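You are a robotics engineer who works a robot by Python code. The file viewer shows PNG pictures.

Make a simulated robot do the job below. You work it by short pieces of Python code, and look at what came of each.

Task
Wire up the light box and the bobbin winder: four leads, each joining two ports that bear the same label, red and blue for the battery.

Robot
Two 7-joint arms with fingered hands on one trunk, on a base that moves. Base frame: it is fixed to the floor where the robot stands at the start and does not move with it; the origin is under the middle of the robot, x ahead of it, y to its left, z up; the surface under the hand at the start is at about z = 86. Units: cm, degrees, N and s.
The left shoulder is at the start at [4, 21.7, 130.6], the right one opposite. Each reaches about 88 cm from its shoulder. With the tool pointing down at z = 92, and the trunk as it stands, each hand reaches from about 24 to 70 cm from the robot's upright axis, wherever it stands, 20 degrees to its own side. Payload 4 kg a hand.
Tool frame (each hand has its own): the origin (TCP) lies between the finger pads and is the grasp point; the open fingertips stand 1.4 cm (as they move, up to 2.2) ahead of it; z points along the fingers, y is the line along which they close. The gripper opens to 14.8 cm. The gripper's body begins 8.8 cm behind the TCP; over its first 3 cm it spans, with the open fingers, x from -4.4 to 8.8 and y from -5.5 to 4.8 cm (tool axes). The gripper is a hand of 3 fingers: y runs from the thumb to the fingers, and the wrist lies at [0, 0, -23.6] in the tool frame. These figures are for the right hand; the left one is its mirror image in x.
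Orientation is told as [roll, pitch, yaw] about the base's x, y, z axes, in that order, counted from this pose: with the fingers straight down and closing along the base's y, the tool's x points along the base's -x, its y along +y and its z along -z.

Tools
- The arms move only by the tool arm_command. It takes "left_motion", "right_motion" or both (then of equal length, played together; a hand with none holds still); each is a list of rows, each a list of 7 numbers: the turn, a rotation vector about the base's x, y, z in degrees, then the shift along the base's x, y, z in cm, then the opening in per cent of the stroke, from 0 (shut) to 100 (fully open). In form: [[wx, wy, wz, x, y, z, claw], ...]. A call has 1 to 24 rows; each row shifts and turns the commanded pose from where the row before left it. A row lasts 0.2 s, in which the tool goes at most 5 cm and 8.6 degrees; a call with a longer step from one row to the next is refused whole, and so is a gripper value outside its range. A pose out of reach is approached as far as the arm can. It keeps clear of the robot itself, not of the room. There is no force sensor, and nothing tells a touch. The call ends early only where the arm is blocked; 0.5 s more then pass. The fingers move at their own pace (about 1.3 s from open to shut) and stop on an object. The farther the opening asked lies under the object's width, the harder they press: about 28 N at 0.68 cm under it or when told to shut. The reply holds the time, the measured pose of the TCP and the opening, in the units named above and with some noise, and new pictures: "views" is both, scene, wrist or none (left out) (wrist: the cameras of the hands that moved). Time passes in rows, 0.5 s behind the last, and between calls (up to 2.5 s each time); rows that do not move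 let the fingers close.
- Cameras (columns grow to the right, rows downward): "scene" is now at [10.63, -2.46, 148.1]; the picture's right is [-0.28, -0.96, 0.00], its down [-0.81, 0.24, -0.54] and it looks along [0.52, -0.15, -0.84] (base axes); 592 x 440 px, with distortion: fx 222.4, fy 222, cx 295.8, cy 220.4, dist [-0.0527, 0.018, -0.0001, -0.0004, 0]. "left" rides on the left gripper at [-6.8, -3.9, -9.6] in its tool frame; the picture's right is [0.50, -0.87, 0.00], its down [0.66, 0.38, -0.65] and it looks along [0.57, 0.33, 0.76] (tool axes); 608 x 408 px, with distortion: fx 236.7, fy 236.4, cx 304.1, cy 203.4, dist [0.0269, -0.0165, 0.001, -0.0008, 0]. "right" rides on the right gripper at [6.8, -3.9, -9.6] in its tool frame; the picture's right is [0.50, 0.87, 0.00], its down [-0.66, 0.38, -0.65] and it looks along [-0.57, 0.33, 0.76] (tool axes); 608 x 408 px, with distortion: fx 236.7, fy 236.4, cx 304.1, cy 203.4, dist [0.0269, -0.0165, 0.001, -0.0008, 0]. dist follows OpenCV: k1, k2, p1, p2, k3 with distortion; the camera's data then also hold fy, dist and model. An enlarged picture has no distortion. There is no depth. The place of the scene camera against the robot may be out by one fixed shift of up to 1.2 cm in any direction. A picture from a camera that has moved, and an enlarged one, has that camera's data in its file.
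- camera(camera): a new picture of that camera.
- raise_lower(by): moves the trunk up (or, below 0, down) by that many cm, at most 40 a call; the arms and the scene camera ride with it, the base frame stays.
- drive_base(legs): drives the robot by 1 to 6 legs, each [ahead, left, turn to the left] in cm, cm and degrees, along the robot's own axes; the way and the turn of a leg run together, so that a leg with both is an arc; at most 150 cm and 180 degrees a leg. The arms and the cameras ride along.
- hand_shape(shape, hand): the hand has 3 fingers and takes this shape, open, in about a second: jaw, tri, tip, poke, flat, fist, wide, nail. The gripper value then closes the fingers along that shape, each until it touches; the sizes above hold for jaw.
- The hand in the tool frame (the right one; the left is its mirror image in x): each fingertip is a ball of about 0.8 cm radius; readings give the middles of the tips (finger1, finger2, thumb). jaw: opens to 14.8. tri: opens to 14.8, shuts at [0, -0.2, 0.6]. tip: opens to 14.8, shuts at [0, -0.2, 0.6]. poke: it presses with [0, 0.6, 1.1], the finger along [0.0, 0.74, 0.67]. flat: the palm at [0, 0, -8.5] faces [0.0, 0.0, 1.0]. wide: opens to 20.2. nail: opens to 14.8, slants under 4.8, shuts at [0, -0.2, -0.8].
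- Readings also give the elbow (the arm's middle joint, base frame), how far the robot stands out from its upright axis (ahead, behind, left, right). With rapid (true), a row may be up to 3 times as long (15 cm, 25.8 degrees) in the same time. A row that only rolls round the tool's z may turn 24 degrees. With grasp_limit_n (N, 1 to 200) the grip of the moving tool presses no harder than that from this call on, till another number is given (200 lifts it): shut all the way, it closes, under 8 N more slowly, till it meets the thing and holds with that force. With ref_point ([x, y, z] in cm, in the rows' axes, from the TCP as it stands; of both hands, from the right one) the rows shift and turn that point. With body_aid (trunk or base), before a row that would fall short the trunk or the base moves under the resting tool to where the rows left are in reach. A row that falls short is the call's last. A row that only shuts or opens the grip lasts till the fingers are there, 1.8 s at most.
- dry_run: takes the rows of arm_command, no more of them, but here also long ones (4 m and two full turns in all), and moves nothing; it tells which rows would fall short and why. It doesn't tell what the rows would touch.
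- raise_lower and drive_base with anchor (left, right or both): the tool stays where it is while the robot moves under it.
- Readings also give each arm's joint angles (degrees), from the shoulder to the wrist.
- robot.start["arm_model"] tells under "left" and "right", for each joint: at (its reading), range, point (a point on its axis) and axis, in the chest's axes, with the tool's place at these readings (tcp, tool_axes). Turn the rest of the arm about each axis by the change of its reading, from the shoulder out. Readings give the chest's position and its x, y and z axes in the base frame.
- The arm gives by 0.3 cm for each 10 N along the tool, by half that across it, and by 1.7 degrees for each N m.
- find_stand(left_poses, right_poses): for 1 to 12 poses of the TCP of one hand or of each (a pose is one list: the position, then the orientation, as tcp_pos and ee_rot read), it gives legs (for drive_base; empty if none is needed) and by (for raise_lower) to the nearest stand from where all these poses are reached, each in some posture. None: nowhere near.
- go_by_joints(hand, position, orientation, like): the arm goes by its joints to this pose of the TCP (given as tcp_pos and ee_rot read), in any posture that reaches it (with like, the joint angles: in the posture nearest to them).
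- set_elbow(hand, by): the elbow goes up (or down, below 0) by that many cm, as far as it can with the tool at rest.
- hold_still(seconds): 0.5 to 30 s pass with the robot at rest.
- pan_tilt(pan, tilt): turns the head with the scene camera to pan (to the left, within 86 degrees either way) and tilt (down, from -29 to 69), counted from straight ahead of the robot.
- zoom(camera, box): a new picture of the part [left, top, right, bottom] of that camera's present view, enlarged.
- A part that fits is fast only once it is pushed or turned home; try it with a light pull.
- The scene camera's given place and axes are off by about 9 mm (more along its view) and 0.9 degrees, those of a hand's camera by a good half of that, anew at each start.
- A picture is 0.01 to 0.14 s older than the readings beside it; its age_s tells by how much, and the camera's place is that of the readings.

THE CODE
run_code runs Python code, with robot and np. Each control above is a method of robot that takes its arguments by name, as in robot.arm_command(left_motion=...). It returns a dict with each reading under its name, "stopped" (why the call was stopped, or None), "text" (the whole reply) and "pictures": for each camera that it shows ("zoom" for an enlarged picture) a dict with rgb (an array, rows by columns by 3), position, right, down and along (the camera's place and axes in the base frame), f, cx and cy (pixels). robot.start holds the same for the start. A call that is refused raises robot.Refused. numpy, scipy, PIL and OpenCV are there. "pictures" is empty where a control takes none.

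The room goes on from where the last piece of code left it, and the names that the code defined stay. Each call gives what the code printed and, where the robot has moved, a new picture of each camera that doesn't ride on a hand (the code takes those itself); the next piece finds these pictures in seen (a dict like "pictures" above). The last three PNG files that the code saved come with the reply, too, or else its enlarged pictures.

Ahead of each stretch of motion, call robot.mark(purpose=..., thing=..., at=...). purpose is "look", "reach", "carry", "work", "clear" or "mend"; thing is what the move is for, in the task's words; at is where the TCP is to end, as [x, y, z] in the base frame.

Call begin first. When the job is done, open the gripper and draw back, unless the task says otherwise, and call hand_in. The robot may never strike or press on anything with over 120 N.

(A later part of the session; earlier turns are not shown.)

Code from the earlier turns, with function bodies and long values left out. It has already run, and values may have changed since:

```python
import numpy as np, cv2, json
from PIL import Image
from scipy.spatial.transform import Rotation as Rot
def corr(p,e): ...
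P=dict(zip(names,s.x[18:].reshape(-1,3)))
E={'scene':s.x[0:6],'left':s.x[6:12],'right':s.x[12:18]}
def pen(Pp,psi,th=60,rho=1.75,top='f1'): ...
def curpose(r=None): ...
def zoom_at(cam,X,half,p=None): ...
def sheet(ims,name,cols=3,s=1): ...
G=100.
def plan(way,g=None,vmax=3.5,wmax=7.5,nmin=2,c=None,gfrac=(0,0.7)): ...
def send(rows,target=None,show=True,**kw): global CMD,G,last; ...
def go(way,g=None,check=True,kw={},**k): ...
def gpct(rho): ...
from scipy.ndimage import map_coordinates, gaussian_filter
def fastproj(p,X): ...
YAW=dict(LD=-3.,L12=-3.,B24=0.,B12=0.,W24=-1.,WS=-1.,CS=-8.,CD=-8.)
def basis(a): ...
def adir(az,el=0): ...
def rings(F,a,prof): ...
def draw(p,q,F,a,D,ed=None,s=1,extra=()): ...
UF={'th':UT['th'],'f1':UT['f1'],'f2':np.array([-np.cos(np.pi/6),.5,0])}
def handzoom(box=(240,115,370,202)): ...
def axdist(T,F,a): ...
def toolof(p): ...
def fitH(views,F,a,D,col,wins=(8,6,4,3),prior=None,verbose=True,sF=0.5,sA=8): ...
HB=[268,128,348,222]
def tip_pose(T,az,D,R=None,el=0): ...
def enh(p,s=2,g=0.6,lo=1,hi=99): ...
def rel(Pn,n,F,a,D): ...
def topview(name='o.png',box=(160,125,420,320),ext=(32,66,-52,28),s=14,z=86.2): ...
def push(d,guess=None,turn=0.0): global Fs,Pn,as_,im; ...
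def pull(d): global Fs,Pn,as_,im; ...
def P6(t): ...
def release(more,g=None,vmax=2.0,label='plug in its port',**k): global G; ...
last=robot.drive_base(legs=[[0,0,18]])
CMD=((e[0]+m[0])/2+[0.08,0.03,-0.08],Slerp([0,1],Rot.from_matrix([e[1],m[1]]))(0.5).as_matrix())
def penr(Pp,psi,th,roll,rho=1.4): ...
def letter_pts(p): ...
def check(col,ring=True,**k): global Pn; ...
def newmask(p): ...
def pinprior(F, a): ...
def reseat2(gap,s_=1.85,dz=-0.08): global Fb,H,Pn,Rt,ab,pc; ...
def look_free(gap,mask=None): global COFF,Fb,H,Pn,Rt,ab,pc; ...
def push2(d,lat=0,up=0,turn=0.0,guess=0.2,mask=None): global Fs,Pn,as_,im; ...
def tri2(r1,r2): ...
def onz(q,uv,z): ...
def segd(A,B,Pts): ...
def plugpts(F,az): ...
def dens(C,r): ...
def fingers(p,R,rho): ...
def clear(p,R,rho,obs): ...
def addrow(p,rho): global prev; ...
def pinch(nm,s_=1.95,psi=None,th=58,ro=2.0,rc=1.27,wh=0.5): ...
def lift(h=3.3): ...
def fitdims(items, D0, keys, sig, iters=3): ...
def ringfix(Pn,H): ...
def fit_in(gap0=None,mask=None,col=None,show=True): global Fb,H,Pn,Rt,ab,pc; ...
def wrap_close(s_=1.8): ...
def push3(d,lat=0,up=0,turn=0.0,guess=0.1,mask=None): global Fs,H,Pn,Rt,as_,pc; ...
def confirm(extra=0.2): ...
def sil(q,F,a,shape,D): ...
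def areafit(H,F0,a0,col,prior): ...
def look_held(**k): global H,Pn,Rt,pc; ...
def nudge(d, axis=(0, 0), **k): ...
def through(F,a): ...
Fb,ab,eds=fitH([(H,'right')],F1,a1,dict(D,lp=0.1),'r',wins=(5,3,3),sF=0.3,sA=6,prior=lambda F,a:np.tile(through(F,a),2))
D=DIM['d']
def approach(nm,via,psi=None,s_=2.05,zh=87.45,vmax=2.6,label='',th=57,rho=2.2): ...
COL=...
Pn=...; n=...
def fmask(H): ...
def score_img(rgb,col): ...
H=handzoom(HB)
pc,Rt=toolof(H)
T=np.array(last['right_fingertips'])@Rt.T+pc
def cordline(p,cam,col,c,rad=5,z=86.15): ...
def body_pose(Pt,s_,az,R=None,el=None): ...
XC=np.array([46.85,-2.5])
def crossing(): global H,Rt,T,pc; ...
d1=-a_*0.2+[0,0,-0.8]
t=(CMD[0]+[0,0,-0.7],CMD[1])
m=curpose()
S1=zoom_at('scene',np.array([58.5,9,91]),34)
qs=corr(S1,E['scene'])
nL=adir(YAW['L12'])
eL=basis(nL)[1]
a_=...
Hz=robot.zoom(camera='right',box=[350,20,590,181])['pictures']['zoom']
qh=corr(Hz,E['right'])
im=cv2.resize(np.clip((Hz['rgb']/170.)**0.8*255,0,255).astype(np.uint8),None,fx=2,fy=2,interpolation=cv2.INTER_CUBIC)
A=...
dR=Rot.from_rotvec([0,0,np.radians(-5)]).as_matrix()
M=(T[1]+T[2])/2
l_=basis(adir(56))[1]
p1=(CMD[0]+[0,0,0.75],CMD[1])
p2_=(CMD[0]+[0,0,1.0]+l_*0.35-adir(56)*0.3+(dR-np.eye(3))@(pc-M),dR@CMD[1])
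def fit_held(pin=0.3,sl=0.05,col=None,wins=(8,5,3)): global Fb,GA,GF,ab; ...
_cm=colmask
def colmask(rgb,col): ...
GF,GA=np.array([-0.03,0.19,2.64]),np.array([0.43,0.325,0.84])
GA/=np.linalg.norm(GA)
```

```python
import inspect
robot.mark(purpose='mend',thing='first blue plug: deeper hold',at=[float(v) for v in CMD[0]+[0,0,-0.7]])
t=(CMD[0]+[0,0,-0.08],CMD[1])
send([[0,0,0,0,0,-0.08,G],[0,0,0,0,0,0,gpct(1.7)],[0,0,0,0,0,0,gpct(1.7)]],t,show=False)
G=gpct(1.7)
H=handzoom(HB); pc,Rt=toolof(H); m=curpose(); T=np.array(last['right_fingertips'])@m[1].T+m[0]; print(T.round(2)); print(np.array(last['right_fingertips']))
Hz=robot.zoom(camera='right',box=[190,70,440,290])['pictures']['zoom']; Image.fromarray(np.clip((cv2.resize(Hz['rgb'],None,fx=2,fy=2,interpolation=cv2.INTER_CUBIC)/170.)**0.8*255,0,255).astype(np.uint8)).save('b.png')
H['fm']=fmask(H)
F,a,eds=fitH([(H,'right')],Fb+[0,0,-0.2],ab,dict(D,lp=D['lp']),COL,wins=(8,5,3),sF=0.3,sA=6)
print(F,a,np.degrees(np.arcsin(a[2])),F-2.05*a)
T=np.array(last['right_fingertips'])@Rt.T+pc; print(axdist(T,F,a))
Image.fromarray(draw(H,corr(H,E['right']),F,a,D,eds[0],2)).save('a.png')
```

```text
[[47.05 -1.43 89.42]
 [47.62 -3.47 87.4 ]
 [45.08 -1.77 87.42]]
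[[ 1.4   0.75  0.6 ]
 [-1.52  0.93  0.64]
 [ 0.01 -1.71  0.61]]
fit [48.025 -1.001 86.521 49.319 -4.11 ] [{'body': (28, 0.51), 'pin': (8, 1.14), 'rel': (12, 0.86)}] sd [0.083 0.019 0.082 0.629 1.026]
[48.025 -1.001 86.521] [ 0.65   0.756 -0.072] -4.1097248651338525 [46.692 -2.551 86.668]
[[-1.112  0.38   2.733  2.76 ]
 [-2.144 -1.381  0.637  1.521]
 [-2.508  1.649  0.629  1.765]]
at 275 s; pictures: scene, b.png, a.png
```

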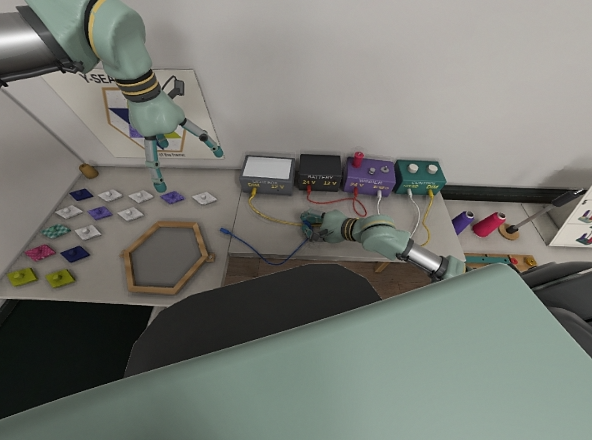

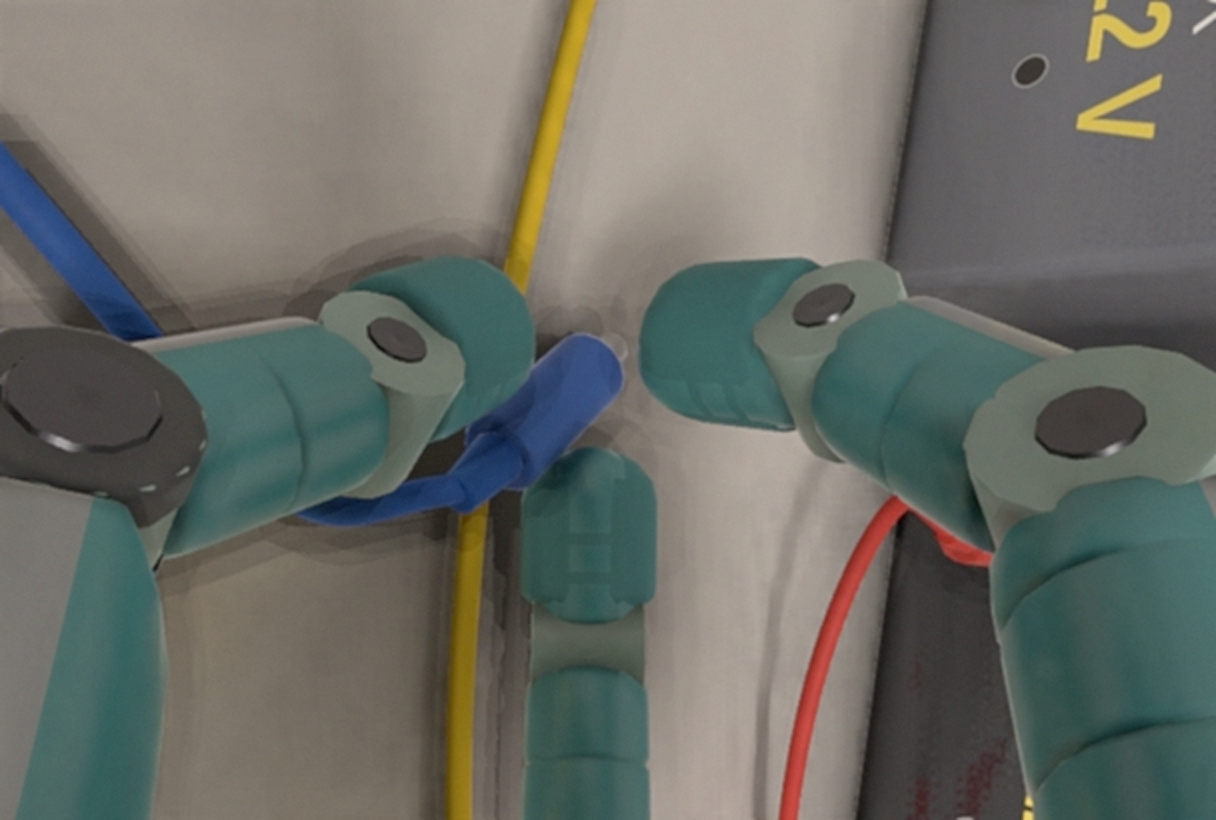

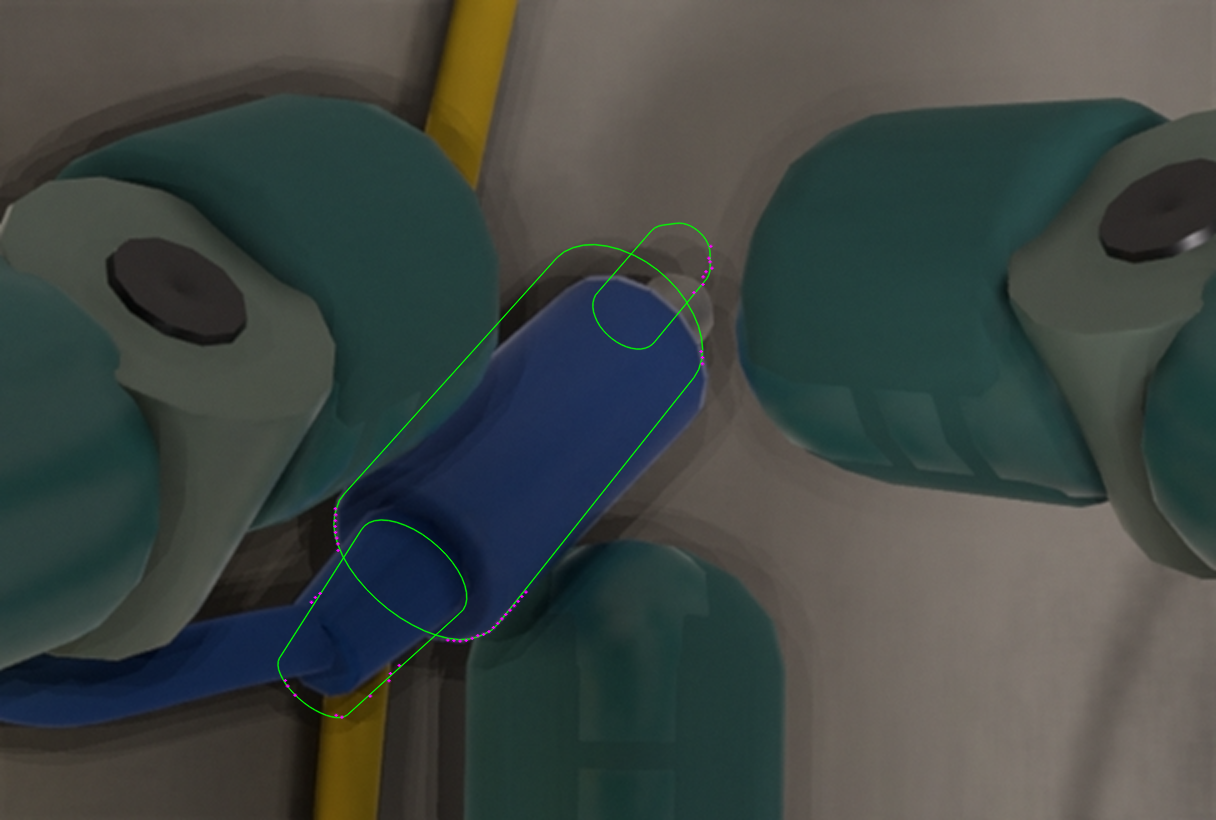

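```python
print(D)
def dirv(az,el): return np.array([np.cos(np.radians(az))*np.cos(np.radians(el)),np.sin(np.radians(az))*np.cos(np.radians(el)),np.sin(np.radians(el))])
F1,a1=areafit(H,np.array([47.9,-0.9,86.55]),dirv(50,-9),COL,lambda F,a:np.array([(F[2]-86.54)/0.05]))
print(F1,a1)
F,a,eds=fitH([(H,'right')],F1,a1,dict(D,lp=D['lp']),COL,wins=(8,5,3),sF=0.3,sA=6,prior=lambda F,a:np.ones(4)*(F[2]-86.54)/0.1)
print(F,a,np.degrees(np.arcsin(a[2])),F-2.05*a)
print(axdist(T,F,a))
Image.fromarray(draw(H,corr(H,E['right']),F,a,D,eds[0],2)).save('a.png')
Image.fromarray(np.zeros((4,4,3),np.uint8)).save('b.png')
```

```text
{'rb': np.float64(0.6148778630601783), 'lb': np.float64(2.6185788972390105), 'rp': np.float64(0.25525636449447425), 'lp': 0.94, 'tl': 0.2, 'r1': np.float64(0.3948478887908817), 'r2': np.float64(0.2588045416603112), 'ls': np.float64(1.0366629671953764), 'c': 0.07}
[48.1   -1.265 86.512] [ 0.751  0.641 -0.16 ]
fit [48.101 -1.249 86.526 40.977 -8.682] [{'body': (120, 0.3), 'pin': (19, 0.82), 'rel': (25, 1.01)}] sd [0.022 0.007 0.021 0.195 0.251]
[48.101 -1.249 86.526] [ 0.746  0.648 -0.151] -8.682181062876591 [46.571 -2.578 86.835]
[[-1.266  0.481  2.641  2.684]
 [-1.863 -1.432  0.509  1.52 ]
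 [-2.656  1.513  0.407  1.566]]
at 275 s; pictures: a.png
```

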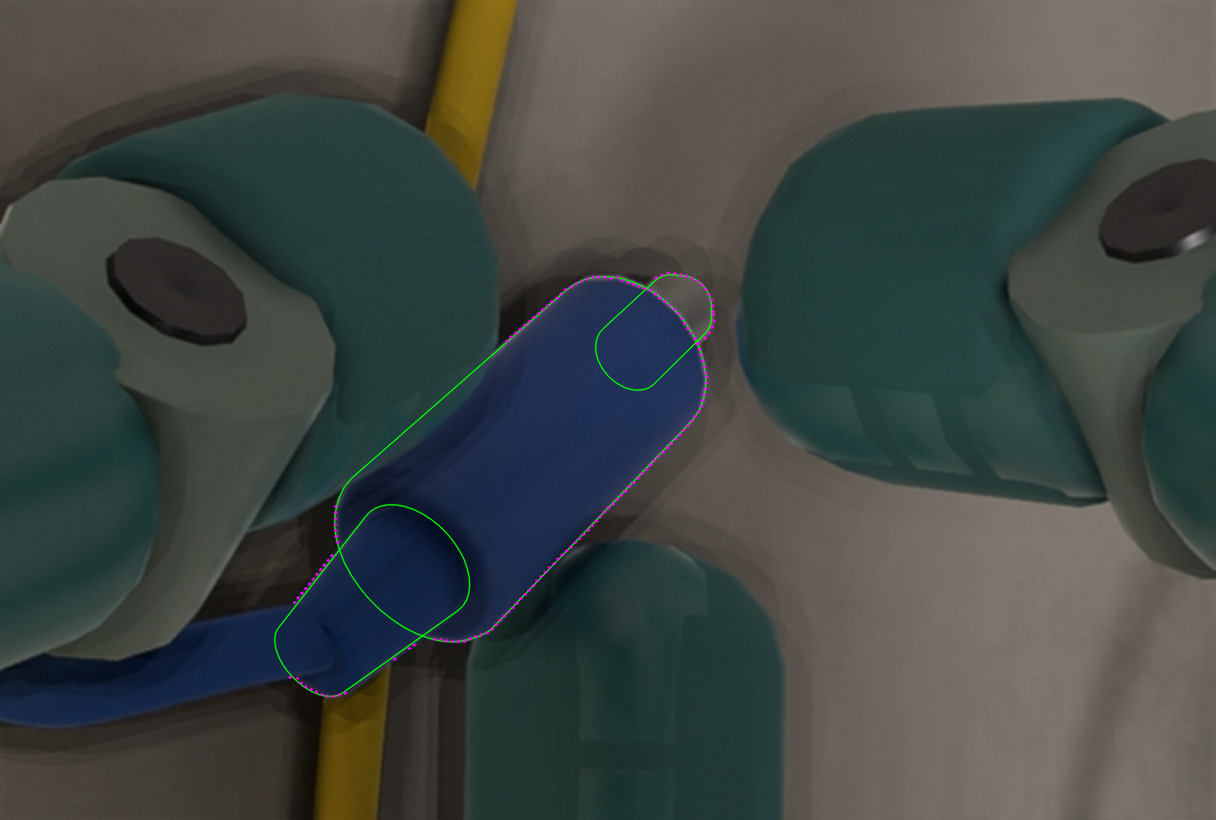

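```python
Fb,ab=F,a
Xh=cordline(Hz,'right','y',XC,7); o=axdist(Xh,Fb,ab); k=np.polyfit(o[:,1],o[:,0],1); print(k, len(Xh)); print(Xh[::max(1,len(Xh)//14)].round(2))
def tipsat(t,rho): return np.array([UF[k]*rho+[0,0,.6] for k in('f1','f2','th')])@t[1].T+t[0]
from scipy.interpolate import interp1d
kx=np.polyfit(Xh[:,1],Xh[:,0],2); yy=np.linspace(-8,3,200); Cc=np.c_[np.polyval(kx,yy),yy,np.full(200,86.15)]
print('now',[np.linalg.norm(Cc-p,axis=1).min().round(2) for p in T], T.round(2), pc-CMD[0])
for psi in (41,46,51):
  for s_ in (1.95,2.1,2.2):
    Pq=Fb-s_*ab; t=pen([Pq[0],Pq[1],86.85],psi,55,rho=1.3)
    print(psi,s_,[[np.linalg.norm(Cc-p,axis=1).min().round(2) for p in tipsat(t,r)[1:]] for r in (1.7,1.45)], axdist(tipsat(t,1.45),Fb,ab)[:,:3].round(2).tolist(), tipsat(t,1.7)[1:,2].round(2))
```

```text
[ 0.881 -1.692] 4034
[[46.9   4.23 86.15]
 [47.11  3.64 86.15]
 [46.8   2.76 86.15]
 [46.89  2.11 86.15]
 [46.9   1.43 86.15]
 [46.67  0.66 86.15]
 [46.79  0.05 86.15]
 [46.75 -4.09 86.15]
 [46.56 -4.71 86.15]
 [46.63 -5.3  86.15]
 [46.7  -5.9  86.15]
 [46.97 -6.51 86.15]
 [47.01 -7.12 86.15]
 [46.82 -7.77 86.15]
 [47.26 -8.42 86.15]]
now [np.float64(3.24), np.float64(1.66), np.float64(1.79)] [[47.14 -1.45 89.33]
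 [47.71 -3.49 87.31]
 [45.17 -1.79 87.33]] [ 0.009 -0.121 -0.018]
41 1.95 [[np.float64(1.13), np.float64(1.07)], [np.float64(1.12), np.float64(0.97)]] [[-1.02, 0.0, 1.91], [-1.99, -1.26, -0.04], [-1.99, 1.26, -0.04]] [86.69 86.69]
41 2.1 [[np.float64(1.04), np.float64(1.17)], [np.float64(1.03), np.float64(1.05)]] [[-1.17, 0.0, 1.89], [-2.13, -1.26, -0.06], [-2.13, 1.26, -0.06]] [86.69 86.69]
41 2.2 [[np.float64(0.97), np.float64(1.23)], [np.float64(0.97), np.float64(1.11)]] [[-1.27, 0.0, 1.87], [-2.23, -1.26, -0.07], [-2.23, 1.26, -0.08]] [86.69 86.69]
46 1.95 [[np.float64(1.23), np.float64(1.15)], [np.float64(1.19), np.float64(1.03)]] [[-1.03, 0.11, 1.91], [-1.88, -1.25, -0.02], [-2.1, 1.25, -0.05]] [86.69 86.69]
46 2.1 [[np.float64(1.12), np.float64(1.24)], [np.float64(1.09), np.float64(1.12)]] [[-1.17, 0.11, 1.89], [-2.03, -1.25, -0.04], [-2.24, 1.25, -0.08]] [86.69 86.69]
46 2.2 [[np.float64(1.06), np.float64(1.31)], [np.float64(1.03), np.float64(1.18)]] [[-1.27, 0.11, 1.87], [-2.12, -1.25, -0.06], [-2.34, 1.25, -0.09]] [86.69 86.69]
51 1.95 [[np.float64(1.31), np.float64(1.21)], [np.float64(1.25), np.float64(1.08)]] [[-1.04, 0.21, 1.91], [-1.77, -1.24, -0.0], [-2.2, 1.23, -0.07]] [86.69 86.69]
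51 2.1 [[np.float64(1.21), np.float64(1.31)], [np.float64(1.16), np.float64(1.17)]] [[-1.19, 0.21, 1.89], [-1.92, -1.24, -0.03], [-2.35, 1.23, -0.09]] [86.69 86.69]
51 2.2 [[np.float64(1.14), np.float64(1.38)], [np.float64(1.09), np.float64(1.23)]] [[-1.29, 0.21, 1.87], [-2.02, -1.24, -0.04], [-2.45, 1.23, -0.11]] [86.69 86.69]
at 275 s; pictures: none, as the robot has not moved
```

```python
Pq=Fb-2.0*ab
t=pen([Pq[0],Pq[1],86.76],48,55,rho=1.7); t=(t[0]+(CMD[0]-pc)*[0.8,0.8,0],t[1]); print(t[0]-CMD[0])
g=gpct(1.75)
rows,_=plan([t],g=g,vmax=0.25,wmax=2,nmin=3,gfrac=(-1,0)); rows+=[[0,0,0,0,0,0,g]]
send(rows,t,show=False,grasp_limit_n=7); print('open tips',last['right_fingertips'])
t=(t[0]+[0,0,-0.1],t[1]); send([[0,0,0,0,0,-0.1,gpct(1.27)]]+[[0,0,0,0,0,0,gpct(1.27)]]*3,t)
G=gpct(1.27)
H=handzoom(HB); pc,Rt=toolof(H); m=curpose(); T=np.array(last['right_fingertips'])@m[1].T+m[0]; print('tips',T.round(2),'apart',np.linalg.norm(T[1]-T[2]).round(2))
GF,GA=Rt.T@(Fb-pc),Rt.T@dirv(45,-8)
crossing()
```

```text
[ 0.214  0.062 -0.591]
open tips [[1.46, 0.82, 0.53], [-1.52, 0.93, 0.64], [0.01, -1.71, 0.61]]
t 277.5 stopped None pos [46.49 -2.62 87.71] rot [35.6, 45.4, -86.6] w 1.53 tips [[0.82, 0.51, 0.33], [-1.02, 0.68, 0.4], [-0.01, -1.33, 0.57]] q [-7.1, 35.5, -23.7, 122.3, 34.4, -50.2, 82.4]
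   err [-0.109 -0.168  0.01 ] [ 0.216 -0.037  0.162]
tips [[47.06 -2.03 88.31]
 [47.32 -3.34 87.03]
 [45.69 -1.79 86.83]] apart 2.26
fit [47.981 -1.297 86.594 40.484 -5.546] [{'body': (61, 0.38), 'pin': (0, 0), 'rel': (33, 1.15)}] sd [0.043 0.012 0.04  0.518 0.624]
  sl 5.0 tips mid [-1.968 -0.051  0.03 ] tip [-11.815   9.178  -2.445] [37.175 -5.538]
fit [48.043 -1.28  86.539 41.211 -4.904] [{'body': (60, 0.42), 'pin': (0, 0), 'rel': (27, 0.42)}] sd [0.037 0.011 0.033 0.447 0.578]
  sl 0.05 tips mid [-2.03   0.001  0.101] tip [-11.76    9.205  -2.489] [37.76  -4.898]
[[-1.381  0.038  1.544  1.544]
 [-1.937 -1.117  0.211  1.137]
 [-2.124  1.12  -0.009  1.12 ]]
cord crosses the axis at s [ 0.9   -1.832] [ 0.033  0.89  -2.101] -4.548861072332661 4.400181247411499 plug [46.244 -2.855 86.744] pc-CMD [-0.089 -0.209 -0.111]
at 278 s; pictures: scene, a.png, b.png
```

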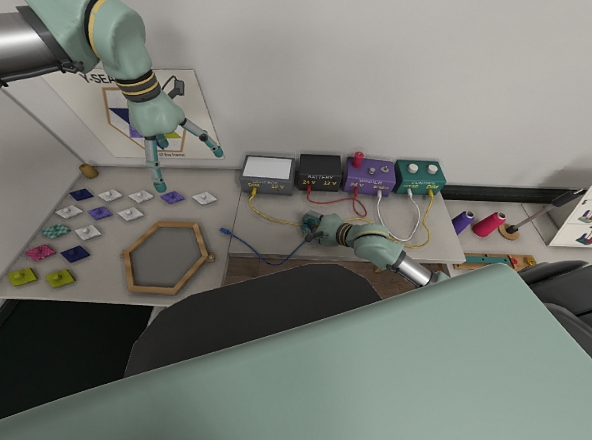

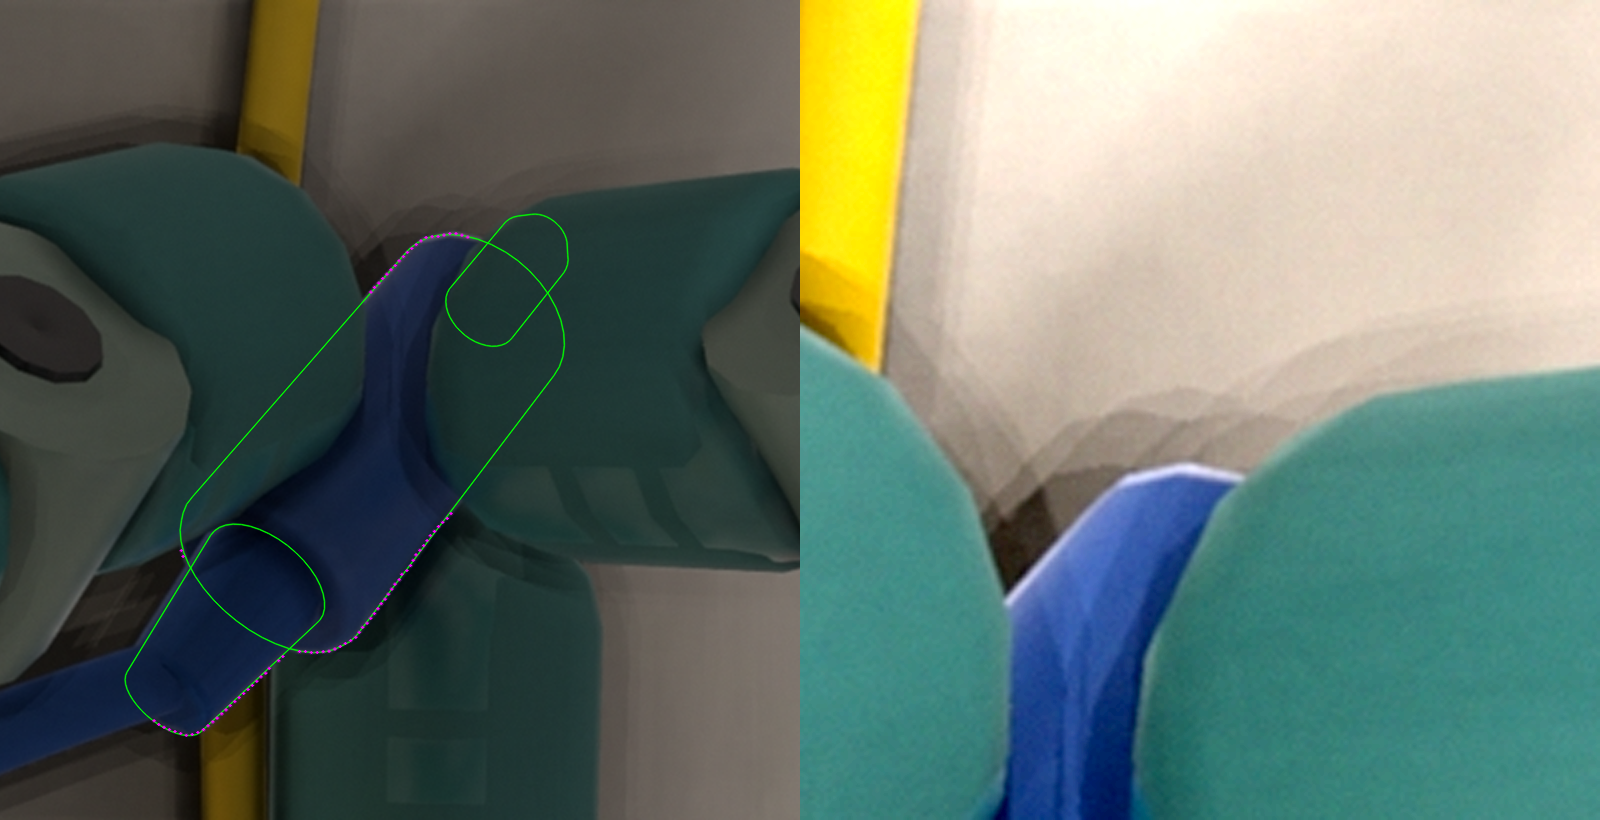

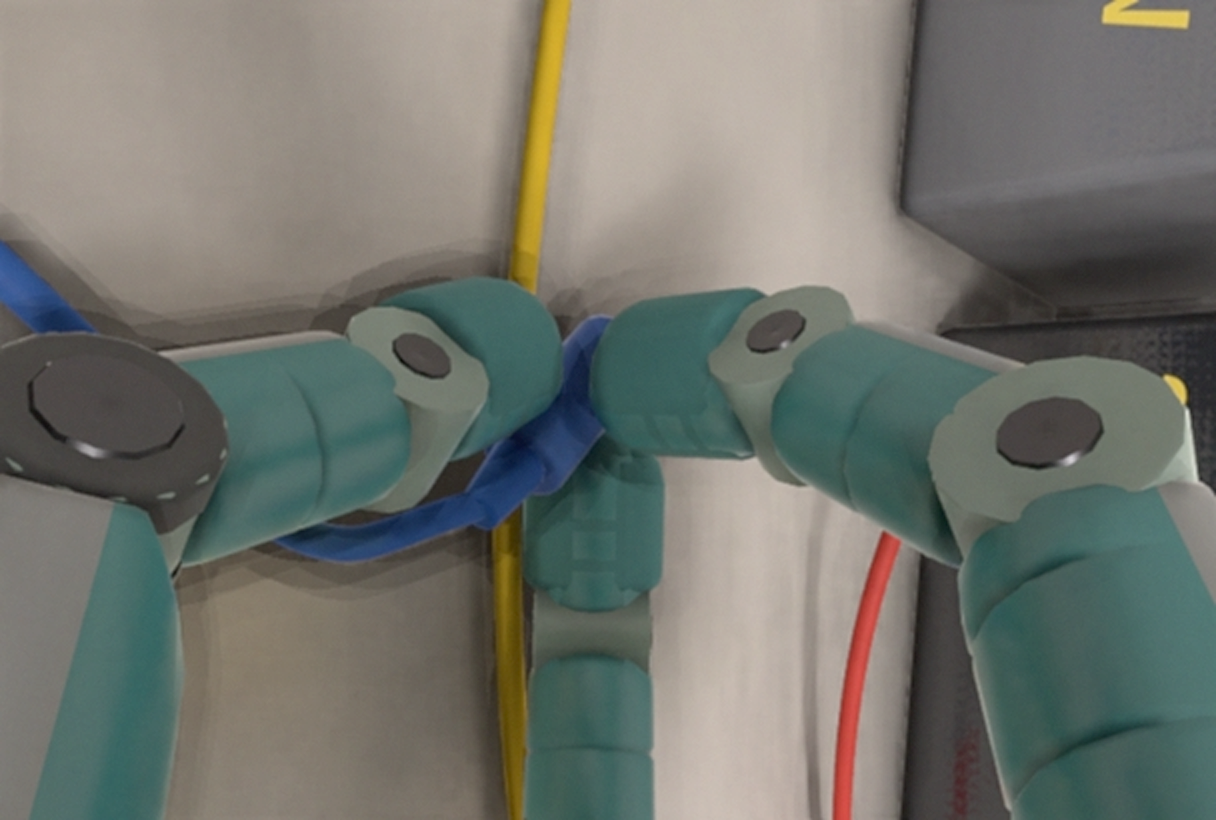

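```python
lift(3.3)
H=handzoom(HB); pc,Rt=toolof(H); fit_held(pin=D['lp'])
Hz=robot.camera(camera='right')['pictures']['right']; Image.fromarray(np.clip((cv2.resize(Hz['rgb'],None,fx=2,fy=2,interpolation=cv2.INTER_CUBIC)/200.)**0.8*255,0,255).astype(np.uint8)).save('b.png')
topview('c.png')
```

```text
t 279.3 stopped None pos [46.54 -2.58 90.96] rot [35.6, 45.4, -86.6] w 1.42 tips [[0.84, 0.38, 0.29], [-1.02, 0.68, 0.4], [-0.01, -1.33, 0.57]] q [-5.7, 36.8, -22.5, 127.7, 37.5, -57.1, 86.5]
   err [-0.059 -0.128 -0.04 ] [ 0.216 -0.037  0.162]
fit [47.999 -1.338 89.98  40.126 -6.126] [{'body': (63, 0.37), 'pin': (0, 0), 'rel': (43, 0.83)}] sd [0.036 0.01  0.033 0.447 0.57 ]
  sl 5.0 tips mid [-1.981 -0.073  0.031] tip [-11.794   9.132   0.932] [36.866 -6.114]
fit [48.023 -1.334 89.956 40.354 -5.924] [{'body': (62, 0.37), 'pin': (0, 0), 'rel': (44, 0.88)}] sd [0.034 0.01  0.032 0.429 0.557]
  sl 0.05 tips mid [-2.005 -0.052  0.06 ] tip [-11.772   9.139   0.911] [37.052 -5.913]
at 279 s; pictures: scene, a.png, b.png, c.png
```

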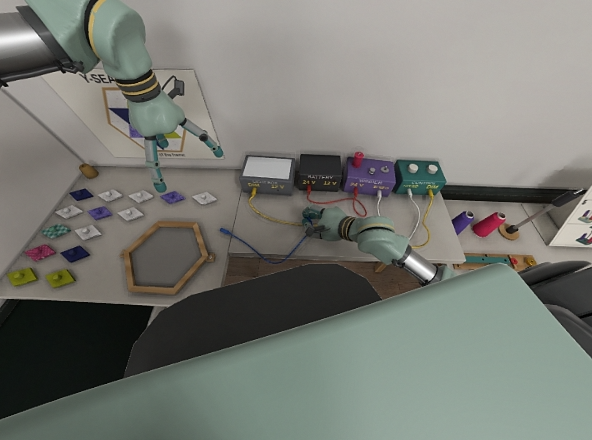

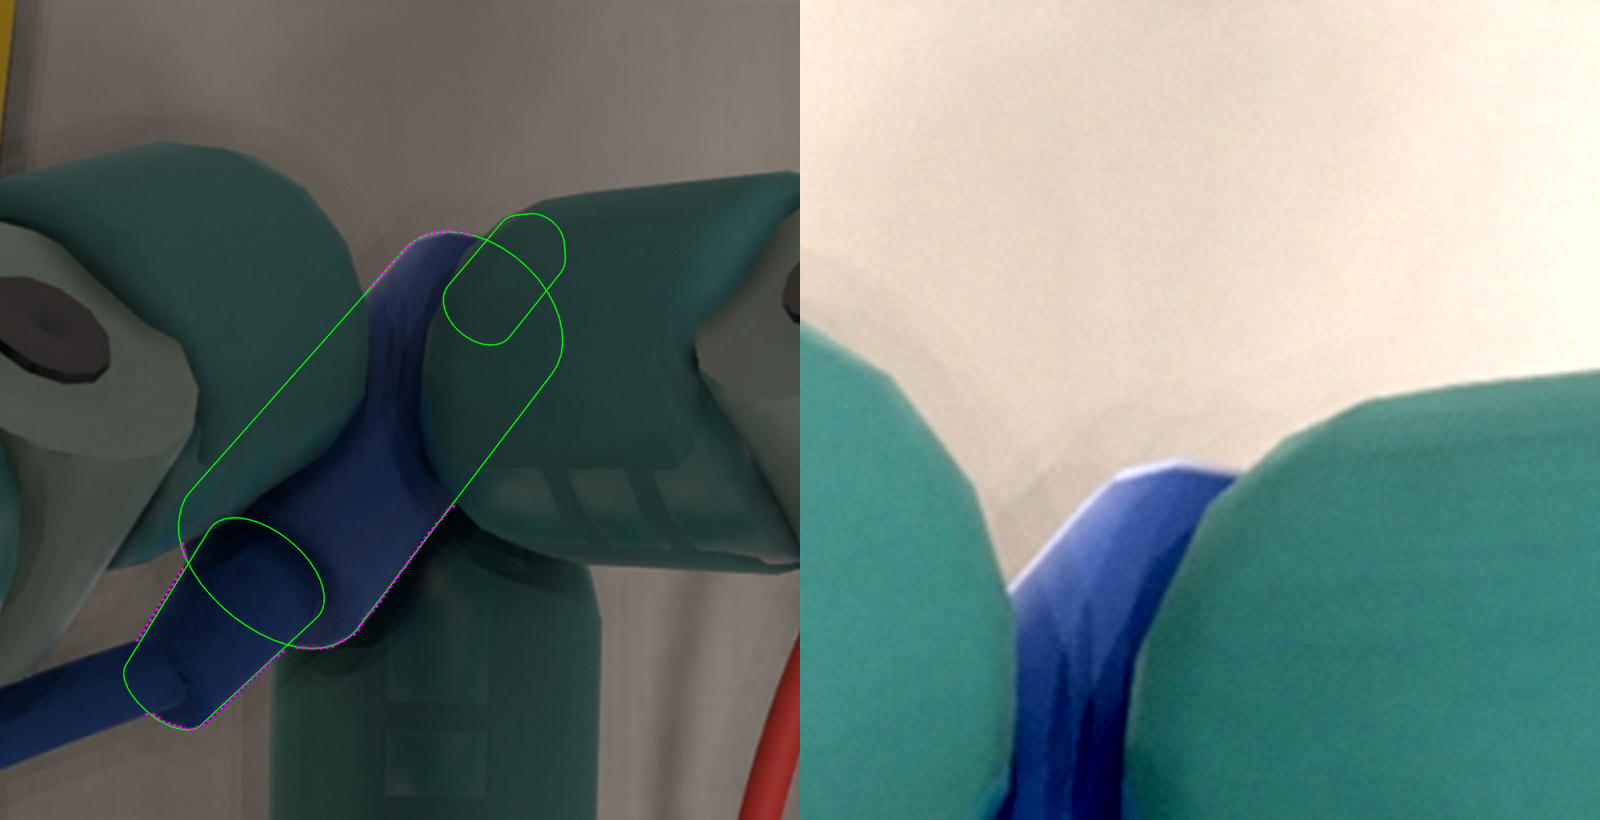

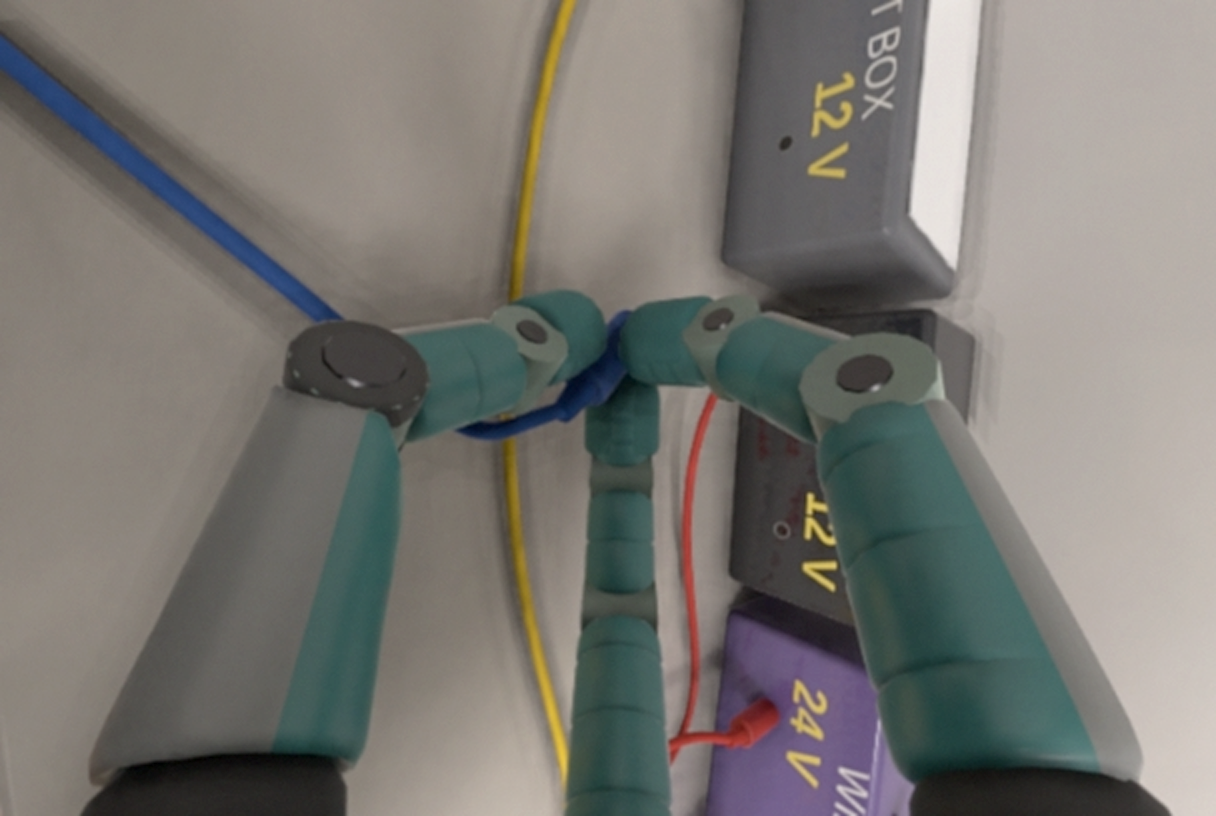

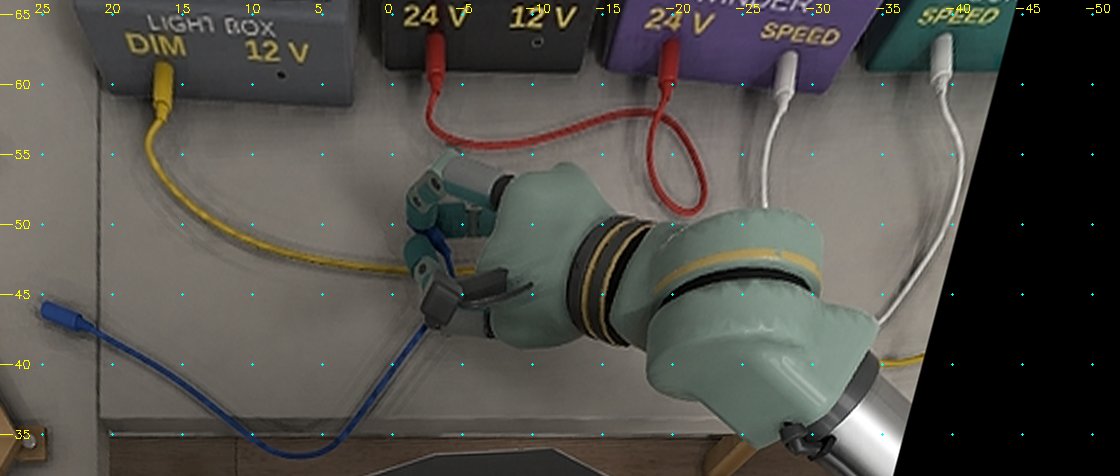

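```python
n='B12'; nn=adir(YAW[n])
way=[tip_pose([52,-7.5,91.8],24,D,el=-3),tip_pose([55.5,-13.8,91.3],6,D),tip_pose(P[n]-nn*2.2+[0,-1.2,0.7],YAW[n],D),tip_pose(P[n]-nn*0.6,YAW[n],D)]
robot.mark(purpose='carry',thing='first blue plug to the battery 12 V port',at=[float(v) for v in way[-1][0]])
r=go(way,vmax=1.6,wmax=6.0)
if r is not None:
    print(look_held(pin=D['lp'])); topview('c.png')
```

```text
t 283.1 stopped None pos [ 56.61 -10.07  89.6 ] rot [43.0, 48.4, -122.1] w 1.42 tips [[0.84, 0.38, 0.29], [-1.02, 0.68, 0.4], [-0.01, -1.33, 0.57]] q [-5.7, 9.9, -6.2, 117.3, 2.7, -62.5, 101.8]
   err [-0.195 -0.092 -0.175] [-0.249 -0.006 -0.168]
locate B12 [60.681 -9.816 88.758] yaw -0.94 pts 207 med 0.004
ring 0.356 6.9
fit [58.787 -9.949 88.721  0.412 -1.588] [{'body': (63, 0.25), 'pin': (0, 0), 'rel': (37, 0.9)}] sd [0.035 0.016 0.028 0.463 0.572]
  sl 5.0 tips mid [-1.958 -0.099 -0.007] tip [-0.958 -0.111 -0.081] [ 0.612 -1.588]
fit [58.799 -9.955 88.719  0.547 -1.255] [{'body': (63, 0.24), 'pin': (0, 0), 'rel': (34, 0.87)}] sd [0.031 0.014 0.02  0.424 0.71 ]
  sl 0.05 tips mid [-1.97  -0.089  0.005] tip [-0.946 -0.114 -0.077] [ 0.746 -1.255]
(array([-0.946, -0.114, -0.077]), array([ 0.746, -1.255]))
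at 283 s; pictures: scene, a.png, c.png
```

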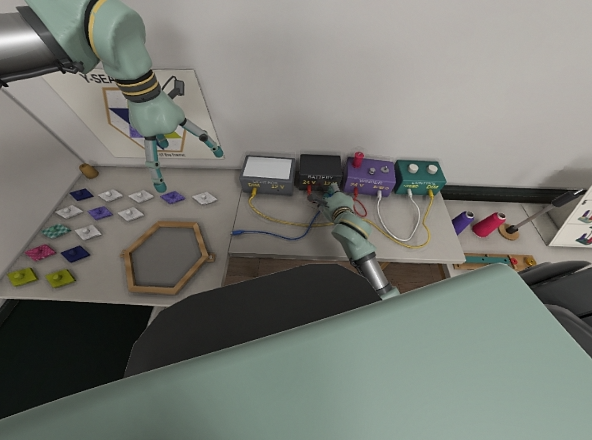

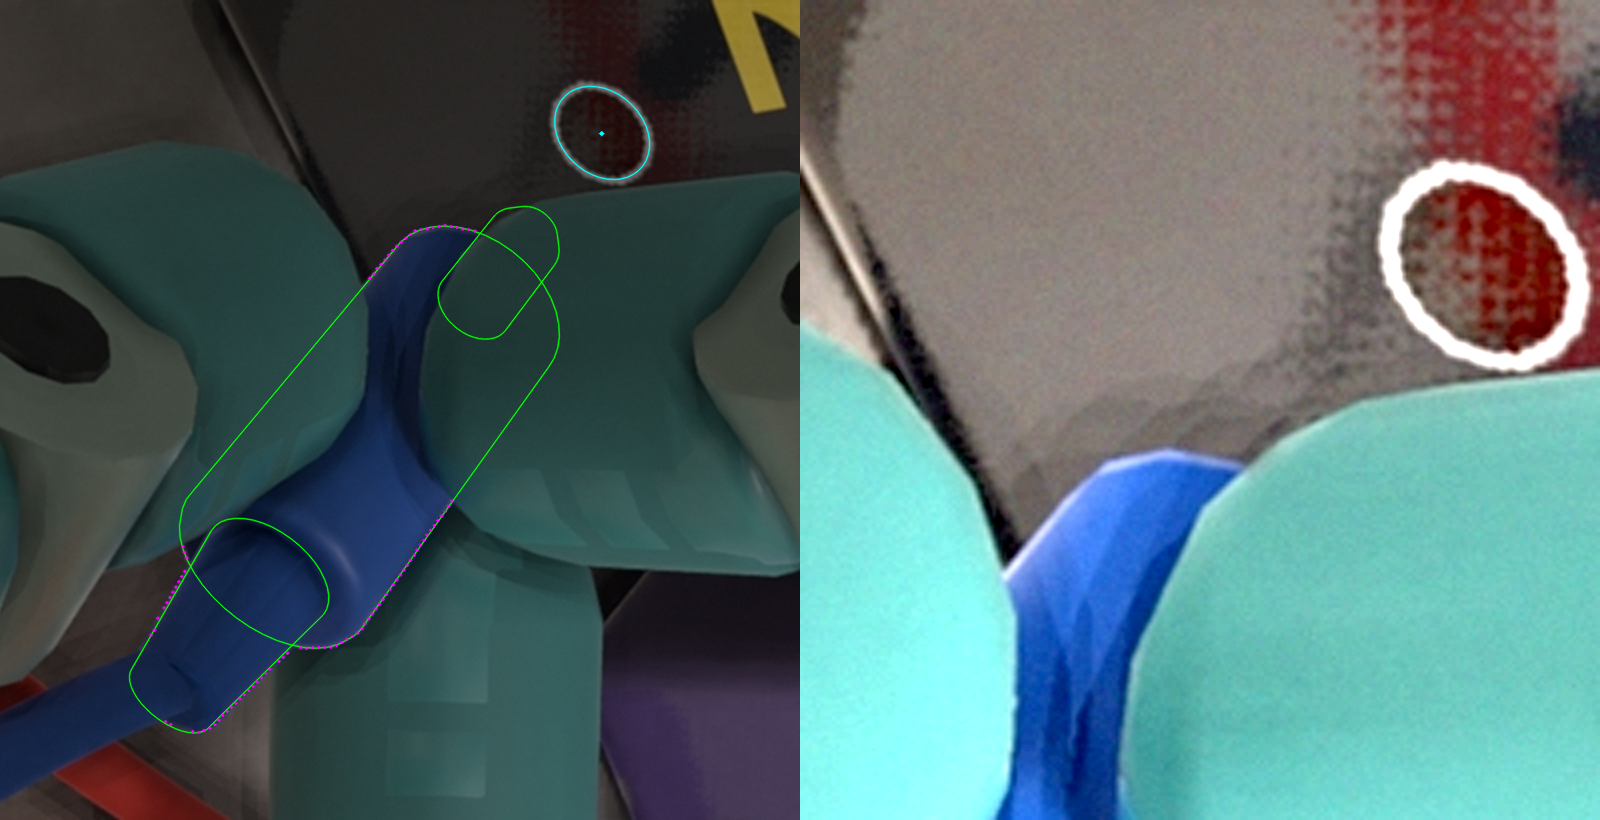

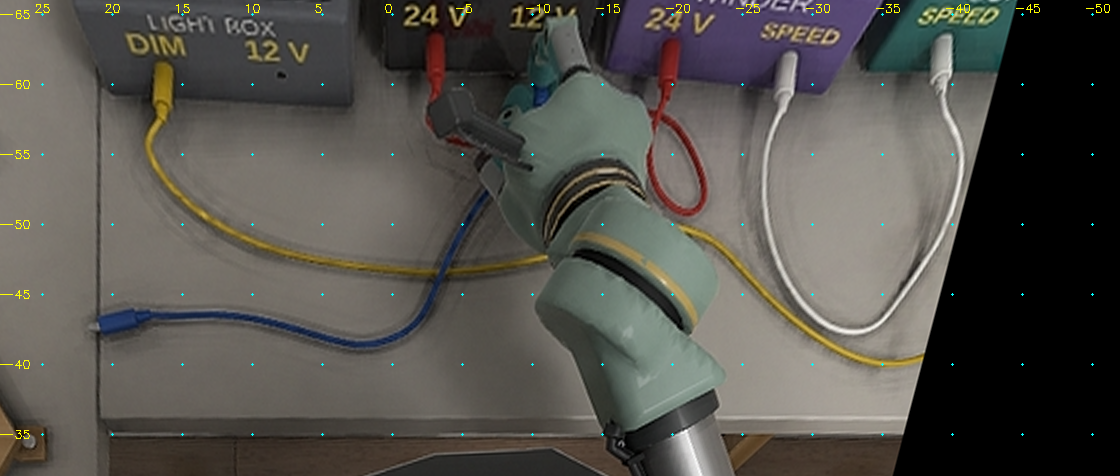

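```python
robot.mark(purpose='work',thing='first blue plug into the battery 12 V port',at=[float(v) for v in CMD[0]+nn*1.9])
nudge([0.78,0.10,0.07],(-0.7,1.0))
print(look_held(pin=0.6))
```

```text
t 284.7 stopped None pos [ 57.6  -10.    89.76] rot [44.2, 49.0, -121.6] w 1.42 tips [[0.84, 0.38, 0.29], [-1.02, 0.68, 0.4], [-0.01, -1.33, 0.57]] q [-4.8, 9.5, -6.0, 115.8, 1.0, -61.0, 101.8]
   err [ 0.031 -0.156 -0.032] [-0.154  0.006  0.127]
locate B12 [60.64  -9.928 88.797] yaw -0.83 pts 217 med 0.004
ring 0.323 3.4
fit [ 59.577 -10.03   88.909  -0.252  -0.969] [{'body': (62, 0.27), 'pin': (0, 0), 'rel': (38, 0.96)}] sd [0.038 0.018 0.03  0.459 0.538]
  sl 5.0 tips mid [-1.933 -0.119 -0.034] tip [-0.141 -0.121  0.082] [-0.052 -0.969]
fit [ 59.617 -10.047  88.88    0.232  -0.483] [{'body': (62, 0.25), 'pin': (0, 0), 'rel': (39, 1.0)}] sd [0.036 0.017 0.028 0.44  0.531]
  sl 0.05 tips mid [-1.974 -0.085  0.01 ] tip [-0.101 -0.13   0.061] [ 0.432 -0.483]
(array([-0.101, -0.13 ,  0.061]), array([ 0.432, -0.483]))
at 285 s; pictures: scene, a.png
```

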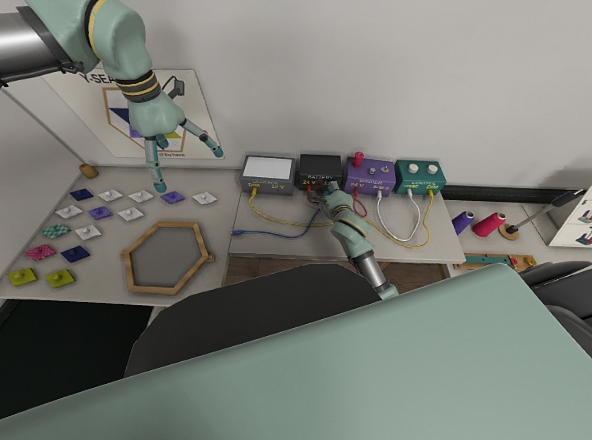

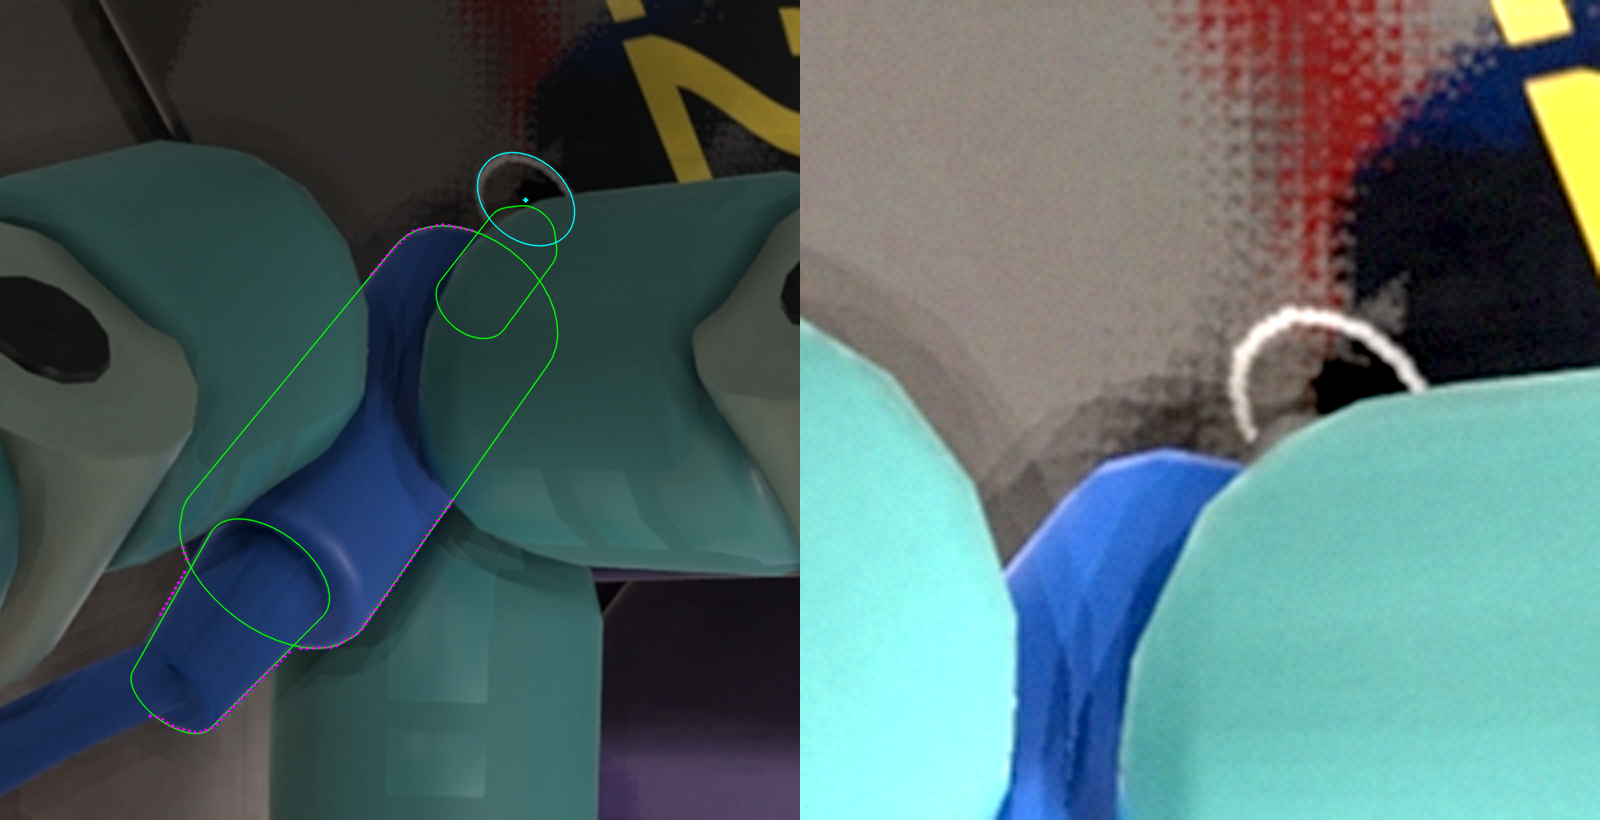

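```python
nn,e1,e2=basis(adir(YAW[n]))
p0=CMD[0].copy()
rows=[[0,0,0,*[float(v) for v in e1*0.12-e2*0.05],G],[0,0,0,*[float(v) for v in nn*0.1],G],[0,0,0,*[float(v) for v in nn*0.2],G],[0,0,0,*[float(v) for v in nn*0.17],G]]
send(rows,(p0+e1*0.12-e2*0.05+nn*0.47,CMD[1]))
print(look_held(pin=0.15))
```

```text
t 285.7 stopped None pos [57.88 -9.91 89.6 ] rot [44.2, 49.0, -121.6] w 1.42 tips [[0.67, 0.35, 0.25], [-1.02, 0.68, 0.4], [-0.01, -1.33, 0.57]] q [-4.3, 9.3, -6.1, 115.1, 0.9, -60.7, 101.7]
   err [-0.16  -0.184 -0.142] [-0.154  0.006  0.127]
locate B12 [60.672 -9.83  89.018] yaw -0.79 pts 189 med 0.003
ring 0.092 2.9
fit [59.828 -9.796 89.073 -0.955  0.886] [{'body': (62, 0.3), 'pin': (0, 0), 'rel': (42, 0.94)}] sd [0.028 0.014 0.017 0.357 0.645]
  sl 5.0 tips mid [-1.891 -0.127 -0.031] tip [0.095 0.018 0.069] [-0.755  0.886]
fit [59.858 -9.809 89.053 -0.57   1.293] [{'body': (62, 0.28), 'pin': (0, 0), 'rel': (39, 0.97)}] sd [0.028 0.014 0.017 0.365 0.647]
  sl 0.05 tips mid [-1.922 -0.102  0.003] tip [0.125 0.012 0.055] [-0.37   1.293]
(array([0.125, 0.012, 0.055]), array([-0.37 ,  1.293]))
at 286 s; pictures: scene, a.png
```

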